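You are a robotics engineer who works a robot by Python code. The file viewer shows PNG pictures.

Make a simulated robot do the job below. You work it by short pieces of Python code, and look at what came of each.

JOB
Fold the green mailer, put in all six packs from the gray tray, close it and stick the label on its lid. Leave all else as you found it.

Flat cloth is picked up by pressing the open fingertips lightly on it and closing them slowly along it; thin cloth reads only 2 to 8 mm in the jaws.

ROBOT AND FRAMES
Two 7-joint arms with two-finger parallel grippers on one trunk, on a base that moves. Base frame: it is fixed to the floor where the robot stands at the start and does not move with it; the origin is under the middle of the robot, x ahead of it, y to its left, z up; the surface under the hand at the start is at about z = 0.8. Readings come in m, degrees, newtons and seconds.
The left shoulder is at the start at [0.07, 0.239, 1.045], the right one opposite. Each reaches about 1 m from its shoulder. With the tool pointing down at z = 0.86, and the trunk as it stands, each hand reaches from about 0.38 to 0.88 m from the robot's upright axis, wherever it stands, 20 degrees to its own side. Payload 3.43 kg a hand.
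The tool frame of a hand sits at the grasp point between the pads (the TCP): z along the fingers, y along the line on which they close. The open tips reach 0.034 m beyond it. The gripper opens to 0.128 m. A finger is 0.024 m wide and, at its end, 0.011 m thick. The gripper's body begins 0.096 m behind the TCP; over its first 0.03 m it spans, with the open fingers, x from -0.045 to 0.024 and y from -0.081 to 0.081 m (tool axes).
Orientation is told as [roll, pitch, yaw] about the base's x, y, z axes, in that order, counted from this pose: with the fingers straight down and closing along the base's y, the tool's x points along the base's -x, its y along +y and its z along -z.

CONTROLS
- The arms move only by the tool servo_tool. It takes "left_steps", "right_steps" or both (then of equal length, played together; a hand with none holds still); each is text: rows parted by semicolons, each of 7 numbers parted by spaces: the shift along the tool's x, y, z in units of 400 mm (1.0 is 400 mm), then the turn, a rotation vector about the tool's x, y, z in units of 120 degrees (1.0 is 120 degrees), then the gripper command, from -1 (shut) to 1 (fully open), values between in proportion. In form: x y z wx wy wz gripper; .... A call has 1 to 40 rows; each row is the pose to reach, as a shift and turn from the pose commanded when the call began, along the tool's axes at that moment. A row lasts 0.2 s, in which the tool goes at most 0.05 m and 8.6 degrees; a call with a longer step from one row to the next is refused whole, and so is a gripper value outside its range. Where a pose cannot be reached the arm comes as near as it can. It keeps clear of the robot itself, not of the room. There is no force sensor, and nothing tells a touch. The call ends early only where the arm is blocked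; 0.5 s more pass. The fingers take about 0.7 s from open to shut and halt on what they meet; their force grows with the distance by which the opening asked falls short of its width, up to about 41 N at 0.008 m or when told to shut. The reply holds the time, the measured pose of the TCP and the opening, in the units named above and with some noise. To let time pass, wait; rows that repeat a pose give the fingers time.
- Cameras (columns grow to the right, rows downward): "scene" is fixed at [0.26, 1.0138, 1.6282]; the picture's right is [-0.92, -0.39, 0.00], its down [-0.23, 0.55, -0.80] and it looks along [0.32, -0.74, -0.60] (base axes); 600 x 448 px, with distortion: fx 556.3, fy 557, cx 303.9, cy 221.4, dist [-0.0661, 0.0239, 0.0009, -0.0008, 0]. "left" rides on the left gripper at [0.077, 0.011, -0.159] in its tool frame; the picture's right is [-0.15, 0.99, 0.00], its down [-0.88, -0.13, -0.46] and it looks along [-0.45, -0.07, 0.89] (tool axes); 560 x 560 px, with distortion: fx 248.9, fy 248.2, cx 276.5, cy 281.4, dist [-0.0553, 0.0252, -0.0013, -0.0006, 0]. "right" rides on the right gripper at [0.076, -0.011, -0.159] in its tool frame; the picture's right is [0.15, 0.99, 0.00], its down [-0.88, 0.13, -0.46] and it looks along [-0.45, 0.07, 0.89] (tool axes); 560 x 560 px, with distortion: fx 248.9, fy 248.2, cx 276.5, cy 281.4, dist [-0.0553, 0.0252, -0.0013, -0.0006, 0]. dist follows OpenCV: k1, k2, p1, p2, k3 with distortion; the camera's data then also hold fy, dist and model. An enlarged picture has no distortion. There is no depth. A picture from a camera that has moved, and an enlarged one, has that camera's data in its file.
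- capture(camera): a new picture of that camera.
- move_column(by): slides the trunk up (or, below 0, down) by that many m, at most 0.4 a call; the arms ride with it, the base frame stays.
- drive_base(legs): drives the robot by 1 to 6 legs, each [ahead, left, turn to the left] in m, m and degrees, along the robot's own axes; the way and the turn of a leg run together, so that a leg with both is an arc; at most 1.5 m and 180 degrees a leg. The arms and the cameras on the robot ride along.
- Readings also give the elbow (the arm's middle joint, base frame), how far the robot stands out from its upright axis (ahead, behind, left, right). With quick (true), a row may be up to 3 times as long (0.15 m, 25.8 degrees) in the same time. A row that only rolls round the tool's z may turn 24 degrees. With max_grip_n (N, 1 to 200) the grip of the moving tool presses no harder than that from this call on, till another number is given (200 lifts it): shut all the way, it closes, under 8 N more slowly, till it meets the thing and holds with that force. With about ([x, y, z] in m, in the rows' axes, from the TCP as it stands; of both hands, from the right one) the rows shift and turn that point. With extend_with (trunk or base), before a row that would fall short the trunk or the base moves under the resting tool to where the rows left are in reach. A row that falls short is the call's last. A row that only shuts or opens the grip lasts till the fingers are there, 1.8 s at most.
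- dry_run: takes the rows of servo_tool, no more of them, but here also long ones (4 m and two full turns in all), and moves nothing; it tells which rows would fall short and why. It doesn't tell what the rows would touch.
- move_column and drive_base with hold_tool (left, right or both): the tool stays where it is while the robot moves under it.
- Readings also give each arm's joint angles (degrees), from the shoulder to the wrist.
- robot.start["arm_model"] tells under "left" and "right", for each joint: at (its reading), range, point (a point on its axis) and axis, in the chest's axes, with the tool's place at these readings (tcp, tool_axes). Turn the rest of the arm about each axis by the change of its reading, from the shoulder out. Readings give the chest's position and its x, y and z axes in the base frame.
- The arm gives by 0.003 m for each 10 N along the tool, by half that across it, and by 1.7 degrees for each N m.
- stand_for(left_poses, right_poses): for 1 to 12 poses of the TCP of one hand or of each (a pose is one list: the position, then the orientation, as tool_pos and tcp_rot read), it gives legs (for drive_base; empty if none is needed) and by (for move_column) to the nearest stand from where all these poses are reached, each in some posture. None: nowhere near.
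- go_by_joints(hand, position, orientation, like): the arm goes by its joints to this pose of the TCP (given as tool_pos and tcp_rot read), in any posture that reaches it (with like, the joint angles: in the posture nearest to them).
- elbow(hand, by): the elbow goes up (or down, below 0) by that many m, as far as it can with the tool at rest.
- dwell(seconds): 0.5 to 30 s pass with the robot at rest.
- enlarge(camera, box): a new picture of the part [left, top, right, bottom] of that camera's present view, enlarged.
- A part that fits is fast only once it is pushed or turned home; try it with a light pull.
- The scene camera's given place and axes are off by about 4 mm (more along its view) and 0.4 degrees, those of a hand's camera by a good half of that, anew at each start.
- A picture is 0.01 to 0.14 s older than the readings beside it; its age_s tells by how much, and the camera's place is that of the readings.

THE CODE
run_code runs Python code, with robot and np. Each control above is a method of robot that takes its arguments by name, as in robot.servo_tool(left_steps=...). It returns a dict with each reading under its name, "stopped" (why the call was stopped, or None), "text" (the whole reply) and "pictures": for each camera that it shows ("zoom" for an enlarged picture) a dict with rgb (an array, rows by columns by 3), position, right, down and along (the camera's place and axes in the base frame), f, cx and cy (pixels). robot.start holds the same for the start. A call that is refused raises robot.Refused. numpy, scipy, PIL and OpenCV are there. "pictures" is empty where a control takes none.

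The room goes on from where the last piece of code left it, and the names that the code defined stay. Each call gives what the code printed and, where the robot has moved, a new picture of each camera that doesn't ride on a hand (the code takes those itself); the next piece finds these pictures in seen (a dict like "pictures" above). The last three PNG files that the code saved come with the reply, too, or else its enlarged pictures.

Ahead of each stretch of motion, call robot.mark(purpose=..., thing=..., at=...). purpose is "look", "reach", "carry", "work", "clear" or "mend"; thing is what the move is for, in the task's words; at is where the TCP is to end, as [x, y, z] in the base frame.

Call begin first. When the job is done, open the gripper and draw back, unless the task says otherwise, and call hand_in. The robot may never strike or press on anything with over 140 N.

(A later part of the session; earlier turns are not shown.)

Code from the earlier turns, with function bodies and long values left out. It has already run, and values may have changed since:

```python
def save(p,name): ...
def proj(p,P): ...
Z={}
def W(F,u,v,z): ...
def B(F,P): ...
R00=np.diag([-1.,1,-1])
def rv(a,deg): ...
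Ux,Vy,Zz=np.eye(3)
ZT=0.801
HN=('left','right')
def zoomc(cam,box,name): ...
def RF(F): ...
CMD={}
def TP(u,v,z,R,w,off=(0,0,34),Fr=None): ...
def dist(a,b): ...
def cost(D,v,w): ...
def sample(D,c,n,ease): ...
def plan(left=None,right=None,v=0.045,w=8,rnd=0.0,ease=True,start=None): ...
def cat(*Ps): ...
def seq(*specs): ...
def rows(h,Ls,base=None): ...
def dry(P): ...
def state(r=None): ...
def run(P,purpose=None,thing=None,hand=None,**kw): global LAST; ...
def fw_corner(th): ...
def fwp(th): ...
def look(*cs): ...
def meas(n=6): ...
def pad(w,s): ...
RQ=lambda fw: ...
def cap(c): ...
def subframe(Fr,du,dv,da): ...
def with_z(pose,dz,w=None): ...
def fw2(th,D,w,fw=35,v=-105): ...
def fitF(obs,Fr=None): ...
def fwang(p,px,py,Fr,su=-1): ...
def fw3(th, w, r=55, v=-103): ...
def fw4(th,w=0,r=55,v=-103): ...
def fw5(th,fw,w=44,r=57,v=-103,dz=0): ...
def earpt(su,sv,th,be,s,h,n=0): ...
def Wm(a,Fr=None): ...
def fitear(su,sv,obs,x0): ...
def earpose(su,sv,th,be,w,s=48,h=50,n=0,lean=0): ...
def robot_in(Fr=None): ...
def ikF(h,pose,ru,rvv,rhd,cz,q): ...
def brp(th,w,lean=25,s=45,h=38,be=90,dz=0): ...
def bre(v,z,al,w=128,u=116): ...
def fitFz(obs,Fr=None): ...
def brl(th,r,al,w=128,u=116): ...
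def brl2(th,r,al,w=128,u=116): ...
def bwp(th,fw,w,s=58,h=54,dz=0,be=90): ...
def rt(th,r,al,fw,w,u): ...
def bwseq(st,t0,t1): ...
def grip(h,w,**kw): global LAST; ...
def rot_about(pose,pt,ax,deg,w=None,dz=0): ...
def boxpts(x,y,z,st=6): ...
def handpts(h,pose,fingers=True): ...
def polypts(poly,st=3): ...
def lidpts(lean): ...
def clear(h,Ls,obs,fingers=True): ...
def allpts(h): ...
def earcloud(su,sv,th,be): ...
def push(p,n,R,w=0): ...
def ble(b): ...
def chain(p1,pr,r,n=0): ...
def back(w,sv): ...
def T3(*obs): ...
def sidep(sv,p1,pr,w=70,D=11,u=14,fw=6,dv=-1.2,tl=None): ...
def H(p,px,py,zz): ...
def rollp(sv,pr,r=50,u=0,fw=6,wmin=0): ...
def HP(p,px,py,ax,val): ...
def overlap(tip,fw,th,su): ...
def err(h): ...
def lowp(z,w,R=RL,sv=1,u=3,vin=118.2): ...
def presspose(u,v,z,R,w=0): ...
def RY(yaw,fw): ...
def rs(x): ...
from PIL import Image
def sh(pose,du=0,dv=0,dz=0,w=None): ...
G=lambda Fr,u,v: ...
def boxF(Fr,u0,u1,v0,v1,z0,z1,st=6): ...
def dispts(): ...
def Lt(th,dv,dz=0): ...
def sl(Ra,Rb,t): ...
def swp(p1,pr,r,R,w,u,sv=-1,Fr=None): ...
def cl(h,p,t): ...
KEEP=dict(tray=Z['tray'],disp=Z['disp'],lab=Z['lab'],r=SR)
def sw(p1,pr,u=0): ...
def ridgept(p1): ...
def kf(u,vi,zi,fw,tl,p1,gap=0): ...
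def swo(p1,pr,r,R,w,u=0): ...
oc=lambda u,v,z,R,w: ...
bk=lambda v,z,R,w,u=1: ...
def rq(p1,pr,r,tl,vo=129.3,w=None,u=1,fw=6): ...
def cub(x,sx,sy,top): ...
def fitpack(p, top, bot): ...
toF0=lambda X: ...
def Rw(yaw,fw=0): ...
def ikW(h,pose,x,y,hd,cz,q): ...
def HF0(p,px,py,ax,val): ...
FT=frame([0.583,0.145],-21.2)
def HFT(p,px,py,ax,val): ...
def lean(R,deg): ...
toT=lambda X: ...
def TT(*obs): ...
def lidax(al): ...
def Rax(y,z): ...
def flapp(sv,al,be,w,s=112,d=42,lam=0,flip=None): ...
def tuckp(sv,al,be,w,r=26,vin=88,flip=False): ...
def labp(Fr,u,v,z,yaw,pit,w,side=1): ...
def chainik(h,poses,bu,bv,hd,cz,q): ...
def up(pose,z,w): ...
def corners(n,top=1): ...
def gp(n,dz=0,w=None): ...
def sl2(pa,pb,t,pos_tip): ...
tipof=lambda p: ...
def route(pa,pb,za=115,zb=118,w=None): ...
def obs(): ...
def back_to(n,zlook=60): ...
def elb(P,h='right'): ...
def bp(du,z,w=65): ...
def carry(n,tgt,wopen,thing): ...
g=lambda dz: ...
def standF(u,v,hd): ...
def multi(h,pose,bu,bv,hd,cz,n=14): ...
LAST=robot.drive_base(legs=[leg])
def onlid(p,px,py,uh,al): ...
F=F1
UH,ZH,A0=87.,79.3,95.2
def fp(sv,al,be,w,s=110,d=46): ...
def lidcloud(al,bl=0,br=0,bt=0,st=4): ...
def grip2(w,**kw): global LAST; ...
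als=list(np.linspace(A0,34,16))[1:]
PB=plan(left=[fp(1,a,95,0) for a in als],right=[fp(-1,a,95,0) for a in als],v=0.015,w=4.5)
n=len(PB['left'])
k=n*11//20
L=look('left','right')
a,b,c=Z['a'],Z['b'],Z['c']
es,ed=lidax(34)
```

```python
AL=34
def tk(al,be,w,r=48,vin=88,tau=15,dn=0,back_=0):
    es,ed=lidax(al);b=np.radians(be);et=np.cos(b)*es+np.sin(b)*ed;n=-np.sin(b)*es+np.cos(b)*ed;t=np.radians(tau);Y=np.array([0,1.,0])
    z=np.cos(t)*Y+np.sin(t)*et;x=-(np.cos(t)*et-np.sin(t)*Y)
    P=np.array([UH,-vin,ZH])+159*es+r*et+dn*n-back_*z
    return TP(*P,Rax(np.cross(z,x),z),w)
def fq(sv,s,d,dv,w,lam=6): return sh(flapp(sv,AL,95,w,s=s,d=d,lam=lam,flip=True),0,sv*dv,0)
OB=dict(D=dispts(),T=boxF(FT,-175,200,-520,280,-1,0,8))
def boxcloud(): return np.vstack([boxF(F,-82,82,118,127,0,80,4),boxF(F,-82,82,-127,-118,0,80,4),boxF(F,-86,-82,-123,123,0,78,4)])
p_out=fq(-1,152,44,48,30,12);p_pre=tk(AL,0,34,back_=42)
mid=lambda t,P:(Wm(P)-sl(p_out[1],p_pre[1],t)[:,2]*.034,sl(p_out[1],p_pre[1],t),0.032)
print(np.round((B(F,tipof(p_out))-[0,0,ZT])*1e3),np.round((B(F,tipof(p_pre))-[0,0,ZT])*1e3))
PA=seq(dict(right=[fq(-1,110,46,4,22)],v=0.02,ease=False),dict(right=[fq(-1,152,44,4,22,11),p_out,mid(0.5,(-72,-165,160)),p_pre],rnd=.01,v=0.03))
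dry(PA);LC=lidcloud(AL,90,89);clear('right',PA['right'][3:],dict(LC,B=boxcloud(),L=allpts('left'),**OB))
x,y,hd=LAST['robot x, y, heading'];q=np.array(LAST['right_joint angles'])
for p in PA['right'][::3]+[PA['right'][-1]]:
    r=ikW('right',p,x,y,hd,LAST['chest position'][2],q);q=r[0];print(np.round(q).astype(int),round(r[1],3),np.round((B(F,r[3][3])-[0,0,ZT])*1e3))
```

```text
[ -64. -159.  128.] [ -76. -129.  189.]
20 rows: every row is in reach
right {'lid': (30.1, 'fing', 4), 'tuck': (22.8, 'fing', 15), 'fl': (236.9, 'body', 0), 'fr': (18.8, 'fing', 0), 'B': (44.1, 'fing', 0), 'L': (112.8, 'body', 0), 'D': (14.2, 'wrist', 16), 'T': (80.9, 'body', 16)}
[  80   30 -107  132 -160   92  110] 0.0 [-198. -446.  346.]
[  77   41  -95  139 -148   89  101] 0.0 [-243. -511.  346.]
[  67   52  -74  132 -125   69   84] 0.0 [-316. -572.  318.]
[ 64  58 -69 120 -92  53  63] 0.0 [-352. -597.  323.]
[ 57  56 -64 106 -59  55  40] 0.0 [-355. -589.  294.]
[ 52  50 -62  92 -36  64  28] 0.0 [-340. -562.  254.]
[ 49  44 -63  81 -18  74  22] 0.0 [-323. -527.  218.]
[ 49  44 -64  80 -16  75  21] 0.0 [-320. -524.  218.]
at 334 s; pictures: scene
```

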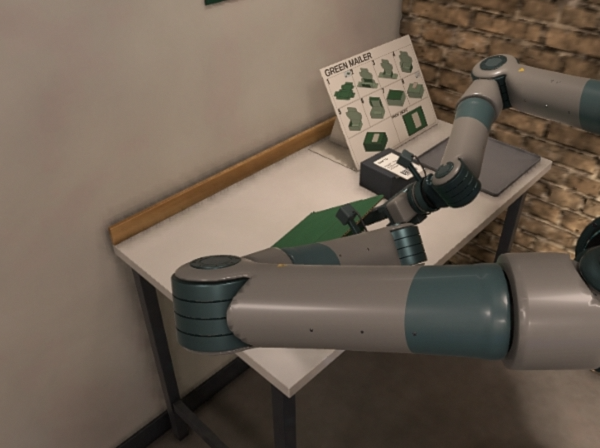

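```python
TAU=12
tk2=lambda al,be,w,**k: tk(al,be,w,r=46,tau=TAU,**k)
p_pre=tk2(AL,0,34,back_=34)
PA=seq(dict(right=[fq(-1,110,46,4,22)],v=0.02,ease=False),dict(right=[fq(-1,152,44,4,22,11),p_out,mid(0.5,(-76,-160,165)),p_pre],rnd=.01,v=0.03))
dry(PA);clear('right',PA['right'][3:],dict(LC,B=boxcloud(),L=allpts('left'),**OB))
for al,be in ((34,0),(34,50),(34,100),(26,100),(21,100),(19,100),(17,100)):
    p=tk2(al,be,3);lc=lidcloud(al,89,89,be);print(al,be,'tip',np.round(lc['tuck'][np.argmax((lc['tuck']-(np.array([UH,0,ZH])+159*lidax(al)[0]))@(np.cos(np.radians(be))*lidax(al)[0]+np.sin(np.radians(be))*lidax(al)[1]))],1),end=' ');clear('right',[p],dict(fr=lc['fr'],B=boxcloud(),**OB))
```

```text
20 rows: every row is in reach
right {'lid': (28.0, 'fing', 4), 'tuck': (18.4, 'fing', 14), 'fl': (236.0, 'body', 0), 'fr': (18.4, 'fing', 0), 'B': (44.2, 'fing', 0), 'L': (111.7, 'body', 0), 'D': (22.8, 'wrist', 16), 'T': (87.2, 'body', 16)}
34 0 tip [-102.    95.   206.8] right {'fr': (33.3, 'fing', 0), 'B': (85.3, 'body', 0), 'D': (32.1, 'wrist', 0), 'T': (91.1, 'body', 0)}
34 50 tip [-111.1   95.   149.2] right {'fr': (20.3, 'fing', 0), 'B': (56.8, 'fing', 0), 'D': (42.2, 'wrist', 0), 'T': (78.8, 'body', 0)}
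34 100 tip [-72.9  95.  105.2] right {'fr': (0.6, 'fing', 0), 'B': (34.5, 'fing', 0), 'D': (46.8, 'wrist', 0), 'T': (83.3, 'block', 0)}
26 100 tip [-74.9  95.   82.7] right {'fr': (0.6, 'fing', 0), 'B': (15.4, 'fing', 0), 'D': (31.2, 'wrist', 0), 'T': (64.2, 'block', 0)}
21 100 tip [-74.6  95.   68.5] right {'fr': (0.6, 'fing', 0), 'B': (3.2, 'fing', 0), 'D': (21.2, 'wrist', 0), 'T': (52.4, 'block', 0)}
19 100 tip [-74.1  95.   62.9] right {'fr': (0.6, 'fing', 0), 'B': (0.4, 'fing', 0), 'D': (17.4, 'wrist', 0), 'T': (47.8, 'block', 0)}
17 100 tip [-73.5  95.   57.3] right {'fr': (0.6, 'fing', 0), 'B': (0.2, 'fing', 0), 'D': (13.9, 'wrist', 0), 'T': (43.2, 'block', 0)}
at 334 s; pictures: scene
```

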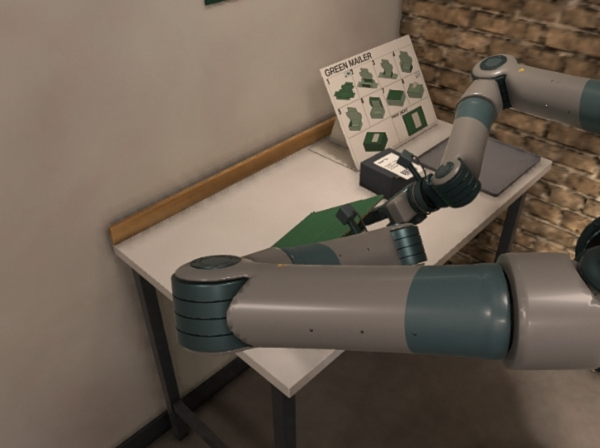

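```python
run(PA,'reach','green mailer: tuck')
L=look('right','left');zoomc('scene',[290,170,440,270],'s')
```

```text
left tip [-32.8 109.5 103.8] err [-2.9 -1.4  1.1] [-0.   0.4 -0.2] w 1.8 [  85   34 -112  137 -158   95  118]
right tip [ -76.7 -121.6  189. ] err [ 0.3 -0.3 -0.9] [-0.1 -0.1 -0. ] w 32.7 [ 55  47 -75  85 -10  68  17]
at 339 s; pictures: scene, right.png, left.png, s.png
```

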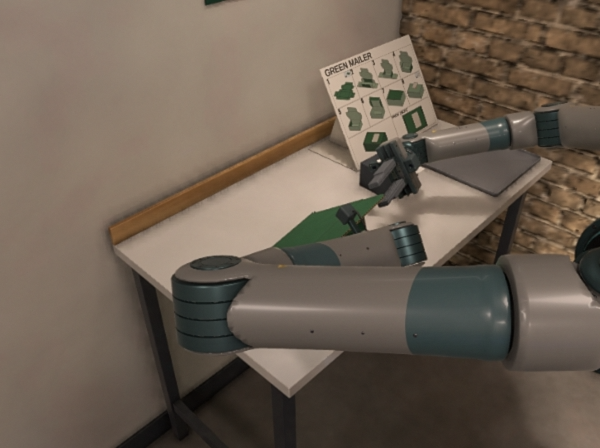

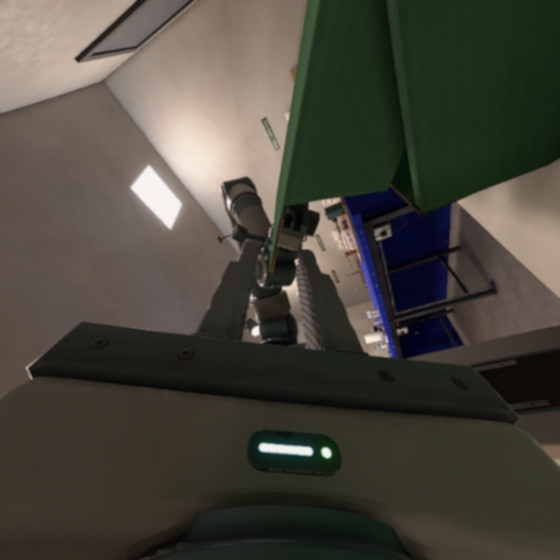

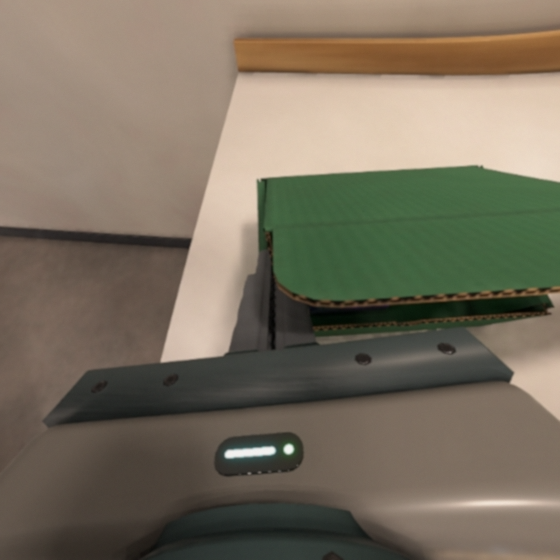

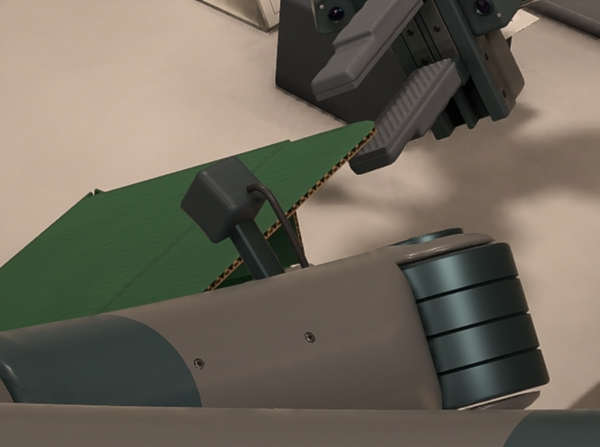

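```python
zoomc('right',[255,180,435,280],'a');a=Z['a'];s=Z['s'];r=L['right']
es,ed=lidax(AL);print('model crease',np.array([UH,0,ZH])+159*es,'tip',np.array([UH,0,ZH])+229*es)
print('crease',T3((s,291,141),(r,277,205)),HP(r,277,205,1,-115),'tuck corner',T3((s,373,124),(r,272,270)))
print('flap corner',HP(r,393,185,1,-116),'FW top',HP(r,422,212,1,-123))
```

```text
model crease [-44.817    0.     168.2117] tip [-102.8496    0.      207.3552]
crease (array([ -39.5, -120.4,  167.3]), np.float64(4.9)) [ -38.5 -115.   169. ] tuck corner (array([ -91.4, -114.3,  199.6]), np.float64(0.8))
flap corner [ -59.4 -116.    88.9] FW top [ -84.4 -123.    75.2]
at 339 s; pictures: a.png
```

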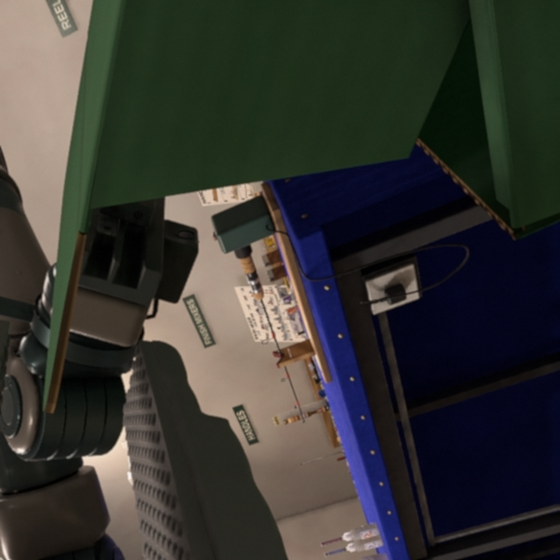

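```python
run(plan(right=[tk2(AL,0,22,dn=-1)],v=0.018),'reach','green mailer: tuck')
grip('right',0,max_grip_n=30)
def Rl(fw,yaw=180,lf=0): return rv(Ux,lf)@rv(Vy,-fw)@rv(Zz,yaw)@R00
hov=TP(-22,30,178,Rl(22,150),0)
PA=seq(dict(left=[fq(1,110,46,4,22)],v=0.02,ease=False),dict(left=[fq(1,152,44,4,22,11),fq(1,152,44,46,20,13),TP(-55,165,195,Rl(32,170),6),TP(-35,95,215,Rl(26,158),0),hov],rnd=.012,v=0.035))
dry(PA);clear('left',PA['left'][3:],dict(LC,B=boxcloud(),R=allpts('right')))
```

```text
left tip [-32.8 109.8 103.7] err [-2.8 -1.3  1. ] [0.1 0.4 0. ] w 1.8 [  85   34 -112  137 -158   95  118]
right tip [-81.5 -88.6 194.7] err [ 0.9 -0.6 -0.1] [ 0.  -0.1  0. ] w 21.7 [ 55  45 -75  89 -11  63  18]
left tip [-32.8 109.8 103.6] err [-2.8 -1.2  0.9] [-0.   0.3 -0.1] w 1.8 [  84   33 -113  136 -159   95  118]
right tip [-81.1 -88.5 195. ] err [ 1.3 -0.5 -0. ] [0.3 0.2 0.1] w 1.8 [ 55  45 -76  88 -10  63  17]
11 rows: every row is in reach
left {'lid': (8.0, 'fing', 7), 'tuck': (8.9, 'fing', 7), 'fl': (27.7, 'fing', 0), 'fr': (131.9, 'fing', 7), 'B': (64.3, 'fing', 0), 'R': (89.4, 'body', 7)}
at 342 s; pictures: scene
```

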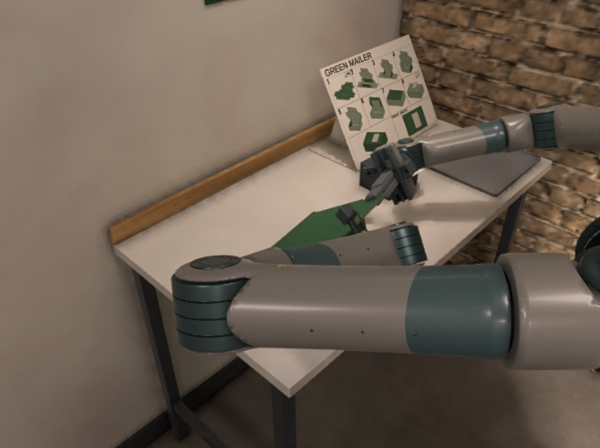

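```python
hov=TP(-20,30,184,Rl(22,150),0)
P1=seq(dict(left=[fq(1,110,46,4,22)],v=0.02,ease=False),dict(left=[fq(1,152,44,4,22,11),fq(1,152,44,48,20,13)],rnd=.008,v=0.025,ease=False))
st=dict(left=P1['left'][-1],right=CMD['right'])
P2=plan(left=[TP(-55,168,198,Rl(32,170),6),TP(-35,95,215,Rl(26,158),0),hov],right=[tk2(AL,b,0,dn=-1) for b in np.linspace(0,99,19)[1:]],v=0.035,w=7,rnd=0.0,start=st)
PA=cat(P1,P2);dry(PA)
run(PA,'work','green mailer: tuck',hand='right')
L=look('right','left');zoomc('scene',[250,170,420,310],'s')
```

```text
21 rows: every row is in reach
left tip [-21.7  29.7 184.9] err [-1.6 -0.3  1. ] [ 0.   0.3 -0.2] w 0.0 [ 104   24 -105  117 -104   79   68]
right tip [-64.5 -89.9 127. ] err [ 0.7 -1.9  0.1] [-0.1  0.6 -0.1] w 1.9 [ 46  44 -59  91 -42  59 -59]
at 347 s; pictures: scene, right.png, left.png, s.png
```

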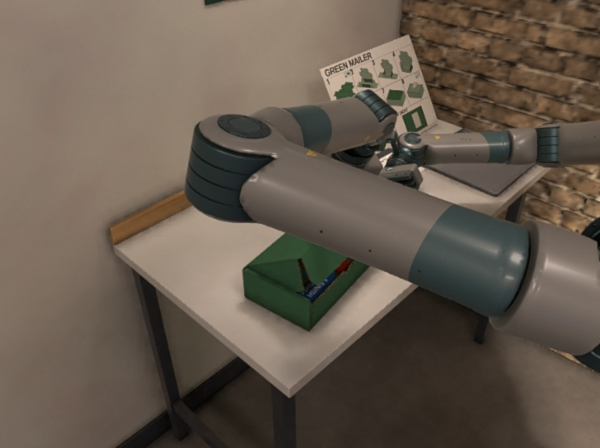

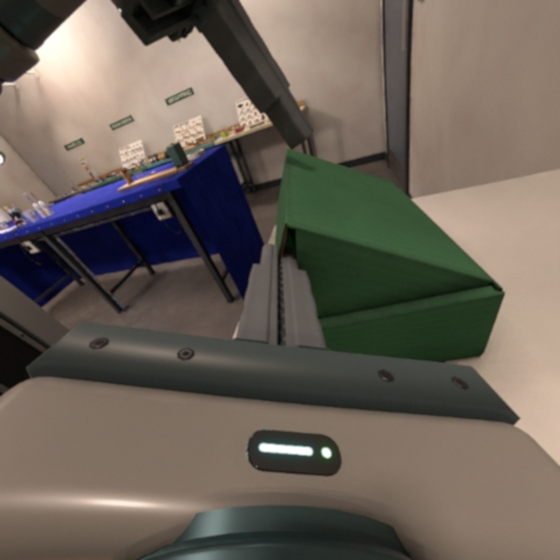

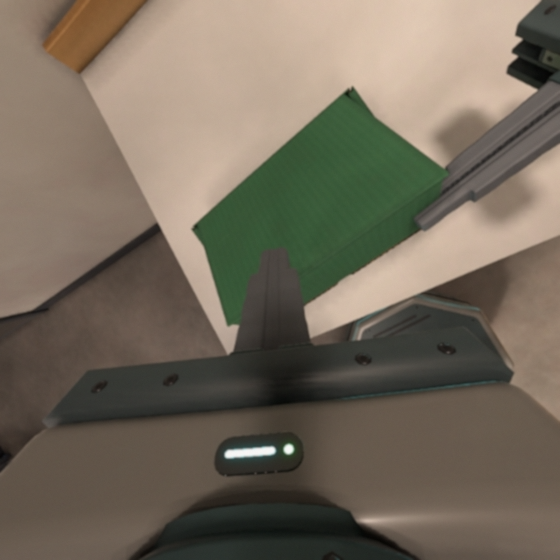

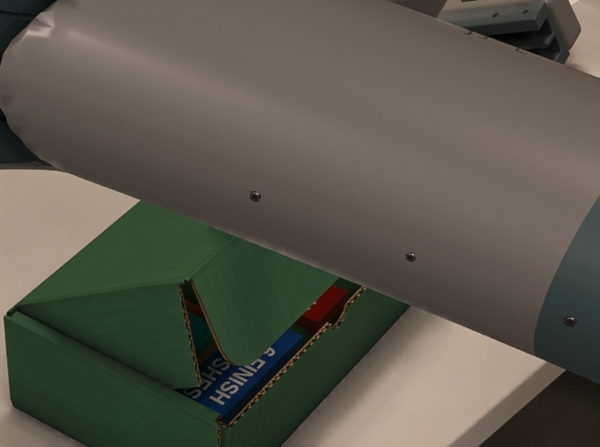

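```python
zoomc('scene',[238,230,348,335],'s');zoomc('left',[180,215,220,255],'a');zoomc('left',[335,78,375,118],'b')
```

```text
at 347 s; pictures: s.png, a.png, b.png
```

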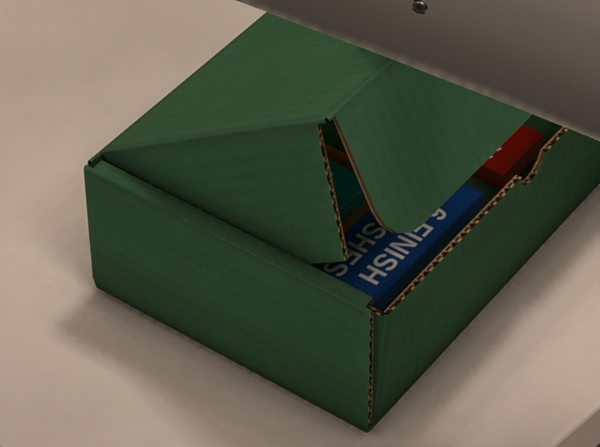

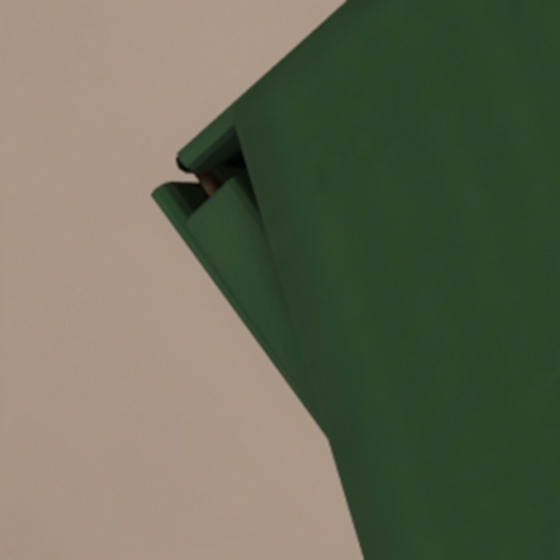

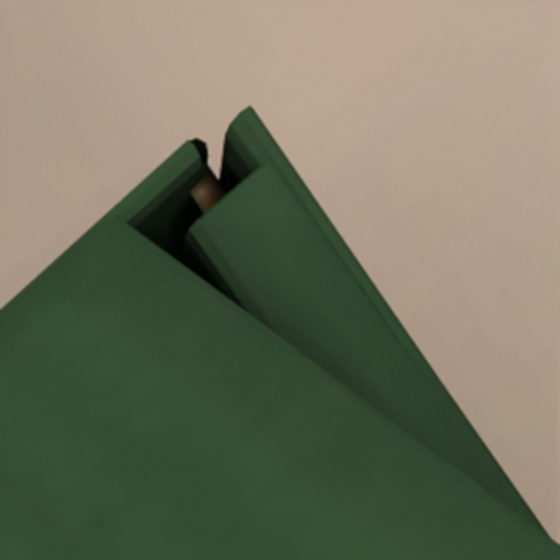

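```python
s,a,b=Z['s'],Z['a'],Z['b']
print('rear L top',T3((s,85,165),(a,153,193)),H(a,153,193,79),H(s,85,165,79),'rear R top',H(b,250,106,79))
print('BW top',H(a,183,160,79.5),H(b,192,148,79.5))
print('scene: rear L foot',H(s,97,288,0),'front L foot',H(s,368,432,0),'front L top',H(s,372,305,79),'FW top',H(s,383,311,77.5),H(s,518,177,77.5))
print('crease L',HP(s,335,121,1,110),HP(s,335,121,1,114),'tuck pts',HP(s,385,220,1,110),HP(s,418,232,1,94))
r=L['right'];print('R cam hinge',HP(r,497,286,1,-116),'crease',HP(r,283,226,1,-112),'rear foot',H(r,481,355,0))
```

```text
rear L top (array([ 88.5, 125.9,  83.7]), np.float64(6.4)) [ 89.8 127.8] [ 93.1 121.9] rear R top [  88.2 -130. ]
BW top [ 90.  122.8] [  88.7 -124.9]
scene: rear L foot [ 91.1 123.4] front L foot [-73.4 124.6] front L top [-72.9 121.1] FW top [-78.2 120.2] [-80.4   9.5]
crease L [-45.4 110.  165.2] [-48.3 114.  169.4] tuck pts [-71.9 110.  121.3] [-79.   94.  105.7]
R cam hinge [  92.2 -116.    73.5] crease [ -49.3 -112.   164.6] rear foot [  88.2 -127.5]
at 347 s; pictures: none, as the robot has not moved
```

```python
pc=look('left','right')
zoomc('scene',[238,230,348,335],'zs')
state(); print(TAU)
```

```text
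left tip [-21.7  29.7 184.9] err [-1.6 -0.3  1. ] [ 0.   0.3 -0.2] w 0.0 [ 104   24 -105  117 -104   79   68]
right tip [-64.5 -89.9 127. ] err [ 0.7 -1.9  0.1] [-0.1  0.6 -0.1] w 1.9 [ 46  44 -59  91 -42  59 -59]
12
at 347 s; pictures: left.png, right.png, zs.png
```

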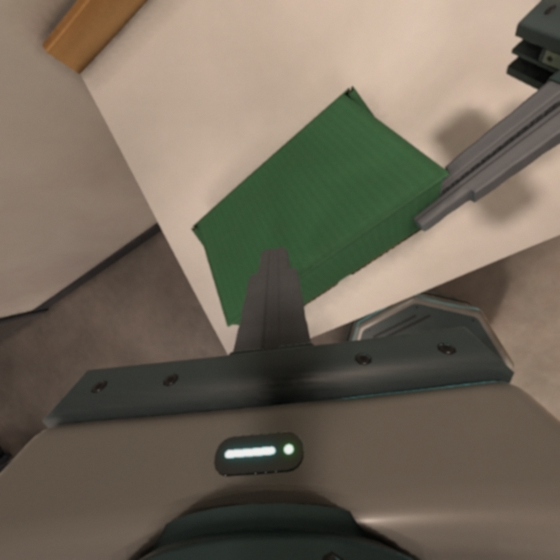

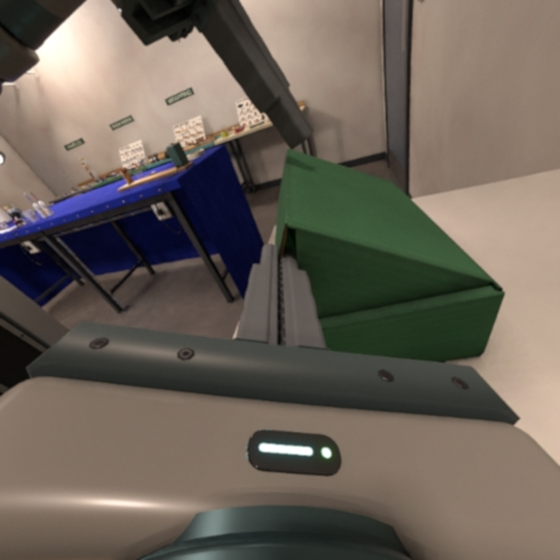

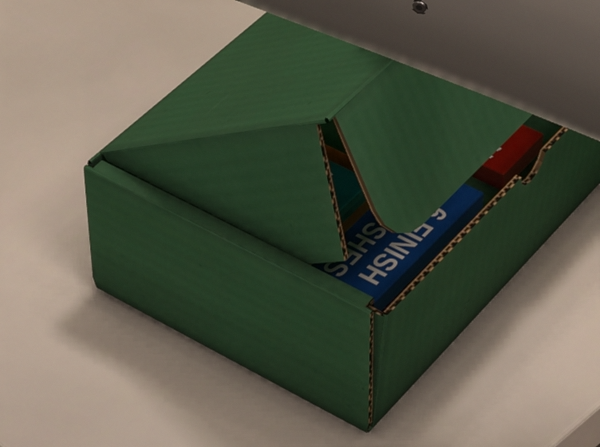

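```python
zoomc('left',[290,160,470,320],'zl')
zoomc('right',[230,140,380,350],'zr')
for c in ('left','right'): print(c,np.round((B(F,pc[c]['position'])-[0,0,ZT])*1e3))
print(np.round((B(F,Z['zs']['position'])-[0,0,ZT])*1e3))
```

```text
left [-38. -19. 390.]
right [ -28. -260.  234.]
[-499.  746.  827.]
at 347 s; pictures: zl.png, zr.png
```

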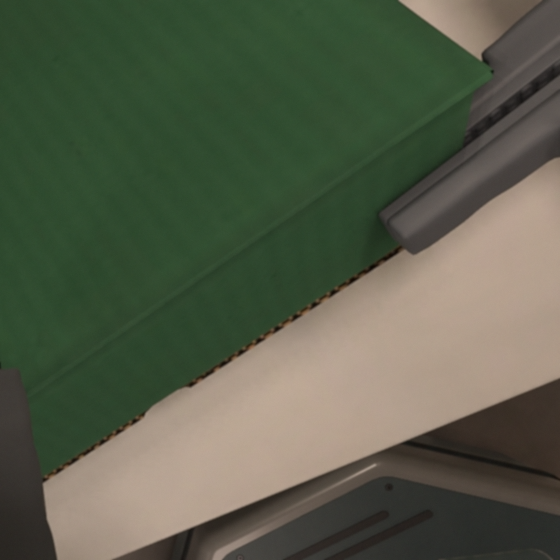

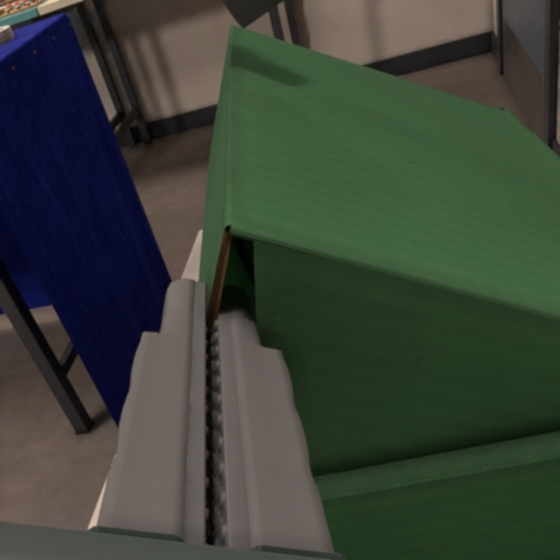

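```python
UH=88.
def lidz(u,al): return ZH+1.5+(UH-u)*np.tan(np.radians(al))
Rt=[tk2(31,101,0,dn=-1),tk2(27,102,0,dn=-1)]
Lf=[TP(-30,30,lidz(-30,27)+20,Rl(22,150),0)]
P=plan(left=Lf,right=Rt,v=0.008,w=2)
print(len(P['left']))
clear('right',P['right'],dict(box=boxcloud(),D=dispts(),L=np.vstack(list(handpts('left',Lf[-1]).values()))))
dry(P)
run(P,'work','green mailer lid',hand='right')
pc=look('left','right')
zoomc('left',[290,160,470,340],'zl')
zoomc('scene',[238,230,348,335],'zs')
zoomc('right',[200,170,400,370],'zr')
```

```text
7
right {'box': (18.5, 'fing', 6), 'D': (33.0, 'wrist', 6), 'L': (108.0, 'fing', 0)}
7 rows: every row is in reach
left tip [-32.1  28.1 162.9] err [-2.1 -2.   2. ] [ 0.1  0.1 -0.2] w 0.0 [ 103   23 -106  118 -107   78   71]
right tip [-66.4 -88.4 107. ] err [ 0.1 -0.4 -0.3] [-0.   0.5 -0.1] w 1.9 [ 43  43 -57  92 -45  57 -69]
at 349 s; pictures: scene, zl.png, zs.png, zr.png
```

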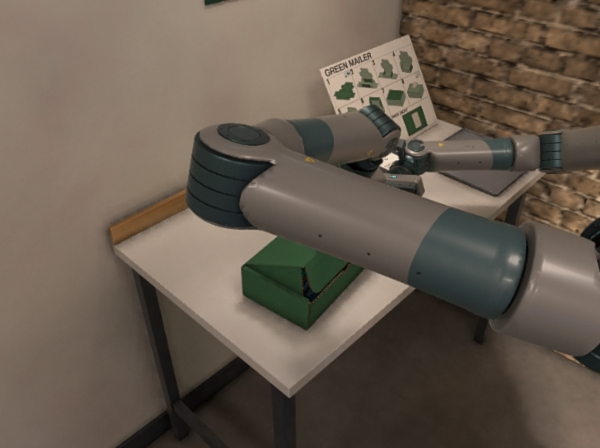

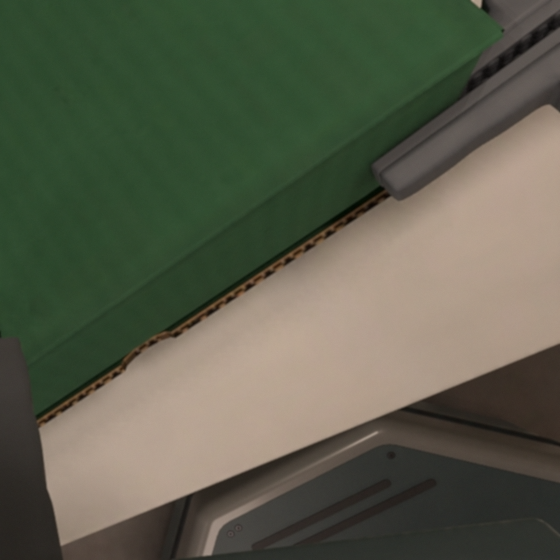

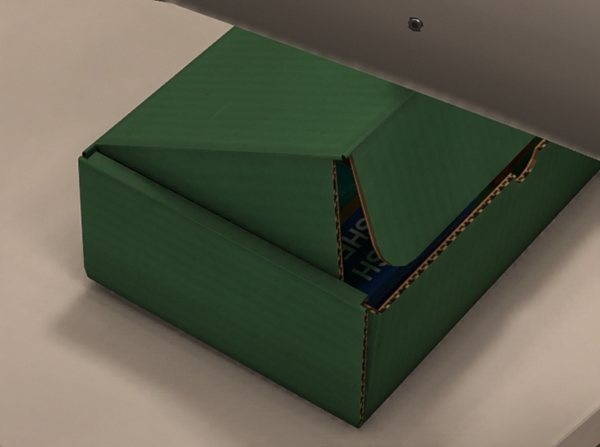

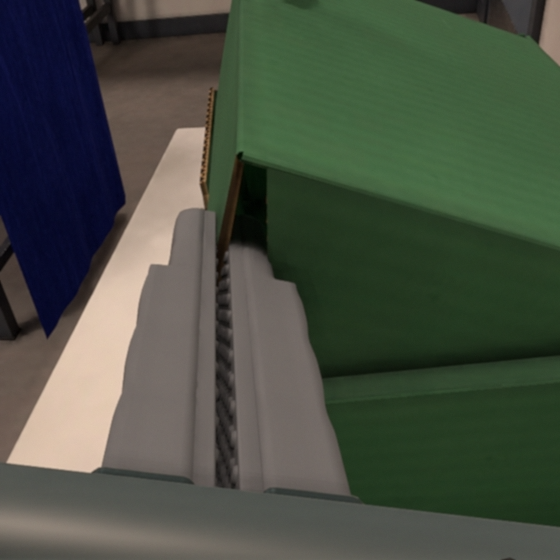

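```python
print(list(KEEP.keys()))
print(list(Z.keys()))
for k,p in KEEP.items():
    try:
        if 'position' in p: print(k,np.round((B(F,p['position'])-[0,0,ZT])*1e3),np.round(RF(F).T@p['along'],2),p['rgb'].shape)
    except Exception as e: print(k,type(p))
```

```text
['tray', 'disp', 'lab', 'r', 'lab2', 'r2', 'l2', 'r3']
['L1', 'L2', 'R1', 'S1', 'S2', 'S3', 'S4', 'f1', 'f2', 'f3', 'card', 'card1', 'lab1', 'R2', 'R3', 'L3', 'f4', 'f5', 'S5', 'R4', 'z', 'z2', 'z3', 'z4', 'blk', 'z5', 'a.png', 'b.png', 'c.png', 'a', 'c', 'c0', 'a0', 'd', 't', 'r', 'r2', 't2', 'tl', 'tr', 'tb', 'n', 'n2', 's', 't3', 'a2', 't4', 't5', 't6', 't7', 't8', 't9', 'e', 'e2', 'tray', 'disp', 'lab', 'e3', 'p1', 'p2', 'p3', 'w', 'disp2', 'lab2', 'b', 's2', 's3', 'zs', 'zl', 'zr']
tray [-499.  746.  827.] [ 0.46 -0.66 -0.59] (447, 600, 3)
disp [-499.  746.  827.] [ 0.46 -0.66 -0.59] (447, 600, 3)
lab [ -95. -409.  199.] [ 0.54  0.53 -0.65] (560, 560, 3)
r [ -95. -409.  199.] [ 0.54  0.53 -0.65] (560, 560, 3)
lab2 [-130. -227.  334.] [ 0.53  0.01 -0.85] (560, 560, 3)
r2 [-130. -227.  334.] [ 0.53  0.01 -0.85] (560, 560, 3)
l2 [-100.  283.  362.] [ 0.43 -0.25 -0.87] (560, 560, 3)
r3 [ -61. -119.  405.] [ 0.46 -0.2  -0.87] (560, 560, 3)
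at 349 s; pictures: none, as the robot has not moved
```

```python
for k in ['l2','r3','r2']:
    p=KEEP[k]; uv,_=proj(p,np.array([W(F,u/1e3,v/1e3,ZT+z/1e3) for u in(-100,100) for v in (-140,140) for z in (0,80)]))
    a=np.clip(uv.min(0)-10,0,560).astype(int);b=np.clip(uv.max(0)+10,0,560).astype(int)
    im=Image.fromarray(p['rgb']).crop((*a,*b)); im=im.resize((im.width*3,im.height*3),Image.LANCZOS); im.save('k_'+k+'.png')
```

```text
at 349 s; pictures: k_l2.png, k_r3.png, k_r2.png
```

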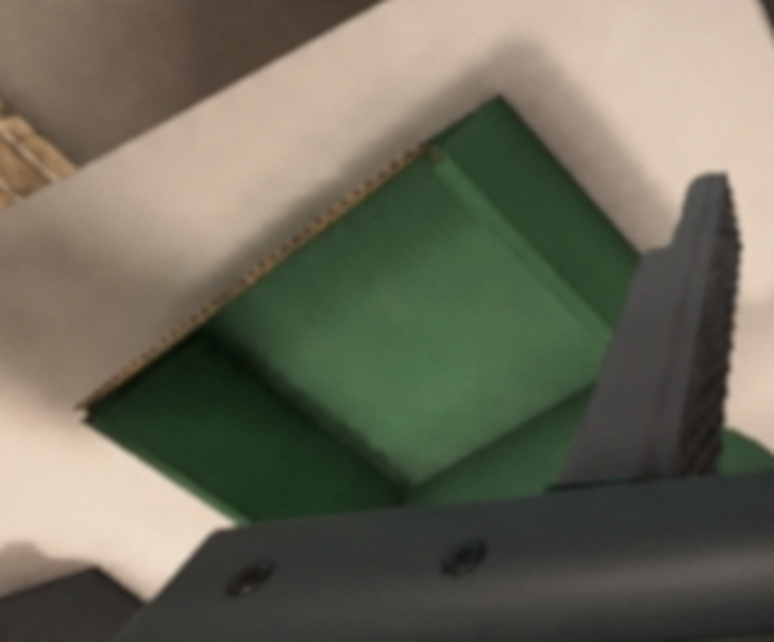

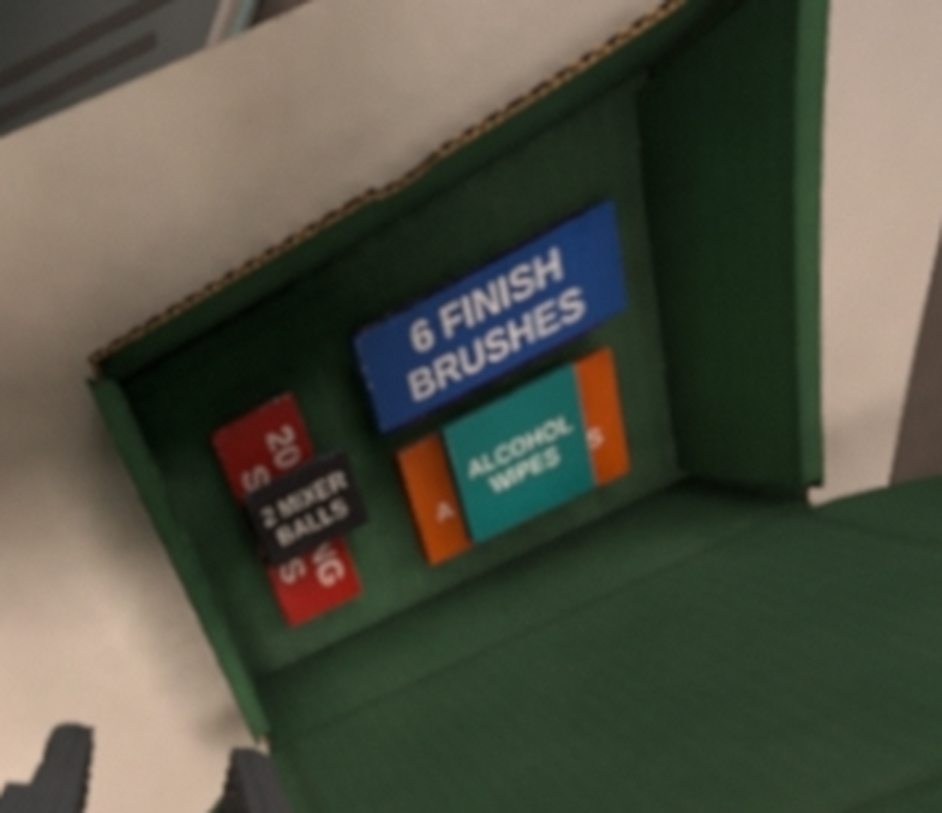

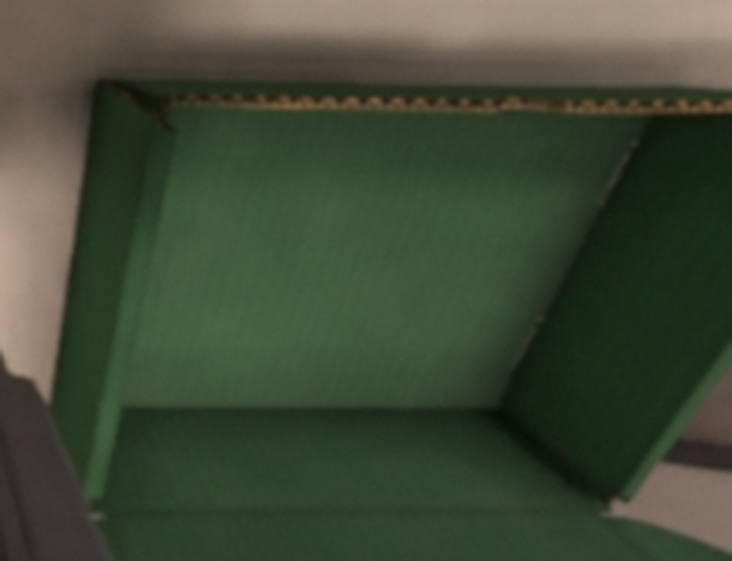

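```python
def lidgap(pose,al,h='left'):
    es,ed=lidax(al);Q=handpts(h,pose)['fing'];d=(Q-np.array([UH,0,ZH]))@(-ed)-1.5;s=(Q-np.array([UH,0,ZH]))@es
    m=(s<160)&(s>0);i=np.argmin(np.where(m,d,1e9));return round(d[i],1),round(s[i],1),np.round(Q[i])
def onl(al,s,v,gap,R):
    es,ed=lidax(al);Pn=np.array([UH,v,ZH])+s*es-ed*20
    p=TP(*Pn,R,0);g=lidgap(p,al)[0]
    d=ed*(g-gap);return sh(p,*d)
R_=Rl(22,150)
L1=onl(21.3,130,25,-2,R_);print(lidgap(L1,21.3),np.round((B(F,tipof(L1))-[0,0,ZT])*1e3,1),lidgap(CMD['left'],27))
Rt=[tk2(24,102,0,dn=-1),tk2(21.3,102,0,dn=-1)]
P=plan(left=[L1],right=Rt,v=0.007,w=2)
clear('right',P['right'],dict(box=boxcloud(),D=dispts()))
dry(P)
run(P,'work','green mailer lid',hand='right')
pc=look('left','right')
zoomc('left',[290,160,470,340],'zl')
zoomc('scene',[238,230,348,335],'zs')
zoomc('right',[180,150,420,390],'zr')
```

```text
(np.float64(-2.0), np.float64(141.6), array([-44.,  21., 130.])) [-29.3  25.  136.2] (np.float64(5.7), np.float64(152.6), array([-45.,  26., 155.]))
right {'box': (4.1, 'fing', 4), 'D': (22.7, 'wrist', 4)}
5 rows: every row is in reach
left tip [-30.8  24.7 137.9] err [-1.4 -0.4  1.8] [ 0.2  0.2 -0.1] w 0.0 [ 100   22 -108  118 -110   77   72]
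right tip [-66.5 -88.7  91. ] err [ 2.1 -0.7 -0.8] [-0.1  0.4  0.1] w 1.9 [ 41  43 -56  92 -47  57 -75]
at 351 s; pictures: scene, zl.png, zs.png, zr.png
```

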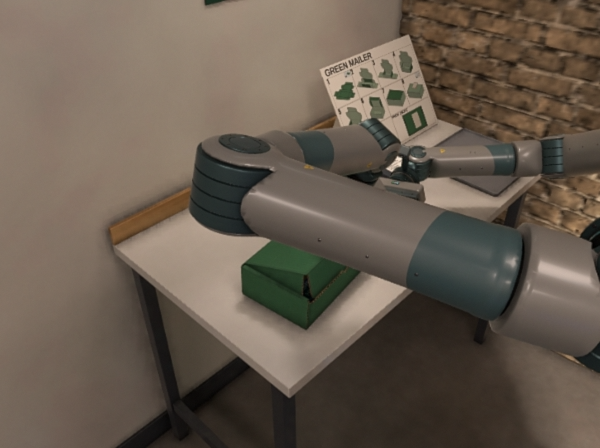

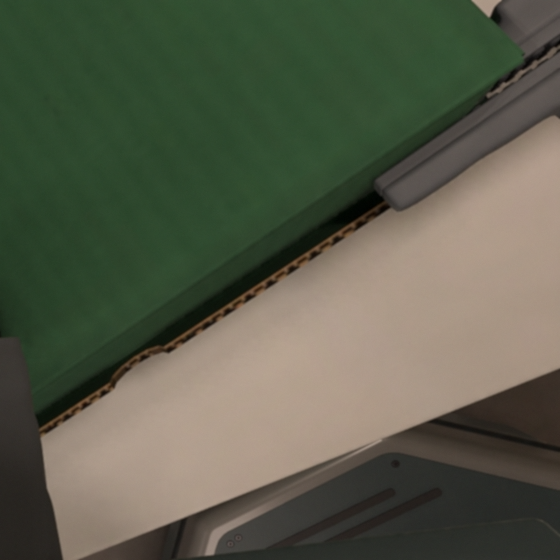

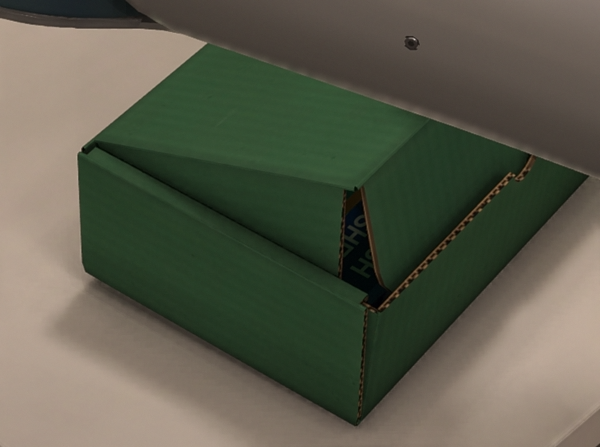

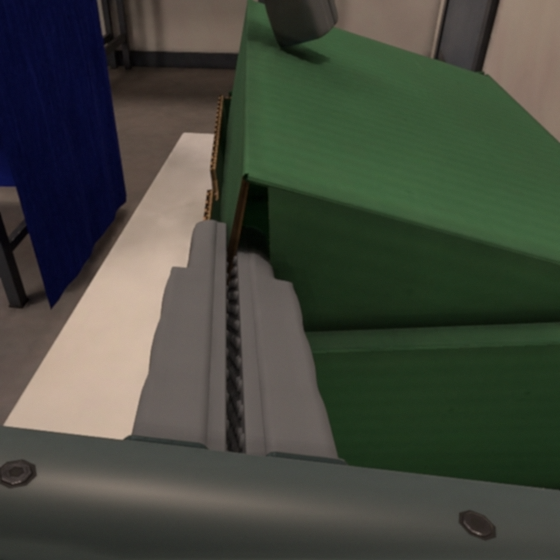

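```python
Rt=[tk2(21.6,102,10,dn=-5,back_=3),tk2(22.5,102,10,dn=-6,back_=55)]
P=cat({'right':[Rt[0]]},plan(right=[Rt[1]],v=0.018,start={**CMD,'right':Rt[0]}))
lab=boxF(FT,38,155,-428,-342,73,75,5)
clear('right',P['right'],dict(box=boxcloud(),D=dispts(),lab=lab))
dry(P)
run(P,'clear','green mailer tuck flap',hand='right')
pc=look('left','right')
zoomc('left',[290,160,470,340],'zl')
zoomc('scene',[238,230,348,335],'zs')
zoomc('right',[180,130,420,370],'zr')
```

```text
right {'box': (5.0, 'fing', 0), 'D': (23.9, 'wrist', 0), 'lab': (25.0, 'wrist', 1)}
5 rows: every row is in reach
left tip [-31.   23.9 137.6] err [-1.6 -1.1  1.5] [ 0.1  0.2 -0.1] w 0.0 [ 100   22 -108  118 -110   77   72]
right tip [ -68.9 -143.   107.4] err [ 2.1 -1.2 -0. ] [ 0.3 -0.2 -0. ] w 9.8 [ 40  47 -53  90 -43  62 -76]
at 353 s; pictures: scene, zl.png, zs.png, zr.png
```

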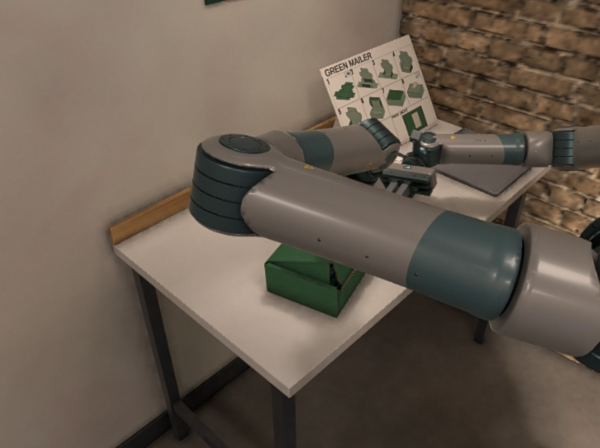

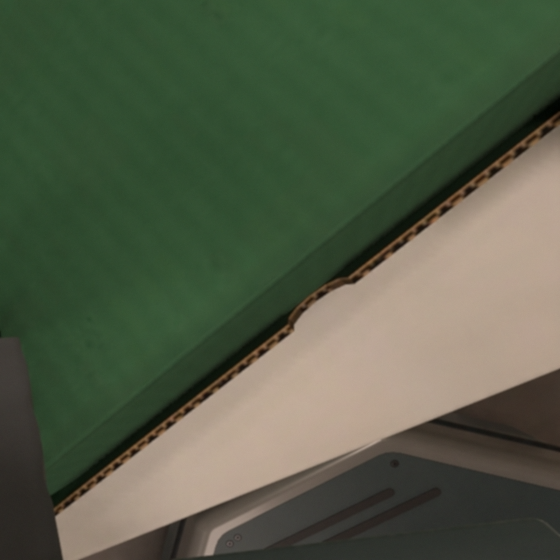

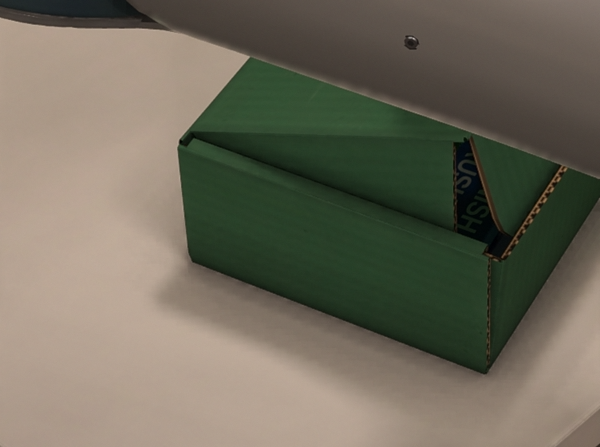

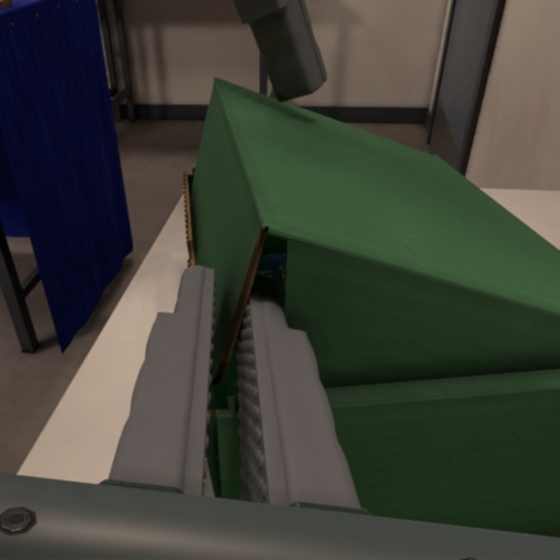

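```python
save(pc['left'],'left.png')
zoomc('right',[230,210,340,350],'zr2')
zoomc('scene',[255,235,375,325],'zs')
```

```text
at 353 s; pictures: left.png, zr2.png, zs.png
```

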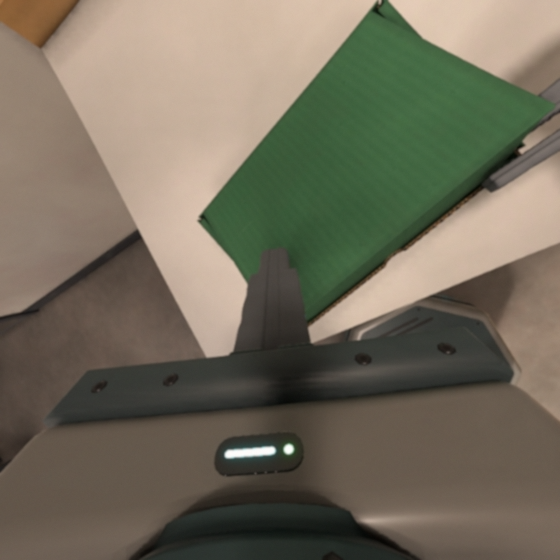

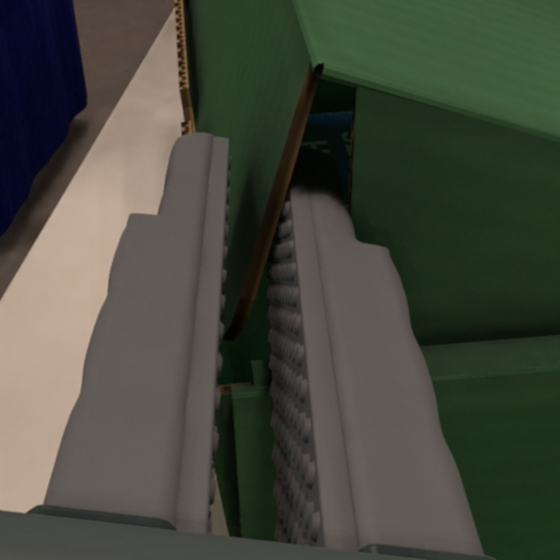

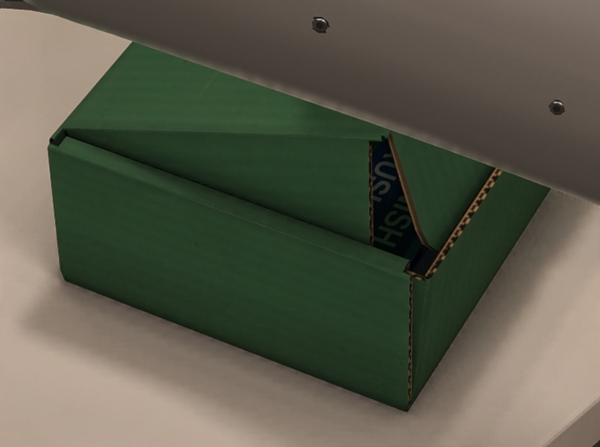

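```python
zoomc('left',[170,180,260,270],'a')
zoomc('left',[340,0,440,70],'b')
zoomc('left',[440,80,560,210],'c')
zs=Z['zs']
print('rear L top',H(zs,49,145,79),'front L top',H(zs,410,272,79),'rear L bot',H(zs,65,280,0),'front L bot',H(zs,409,409,0),'FW top L',H(zs,426,277,77))
```

```text
rear L top [65.2 85.1] front L top [-98.  64.] rear L bot [64.  81.3] front L bot [-98.5  60.7] FW top L [-103.6   61. ]
at 353 s; pictures: a.png, b.png, c.png
```

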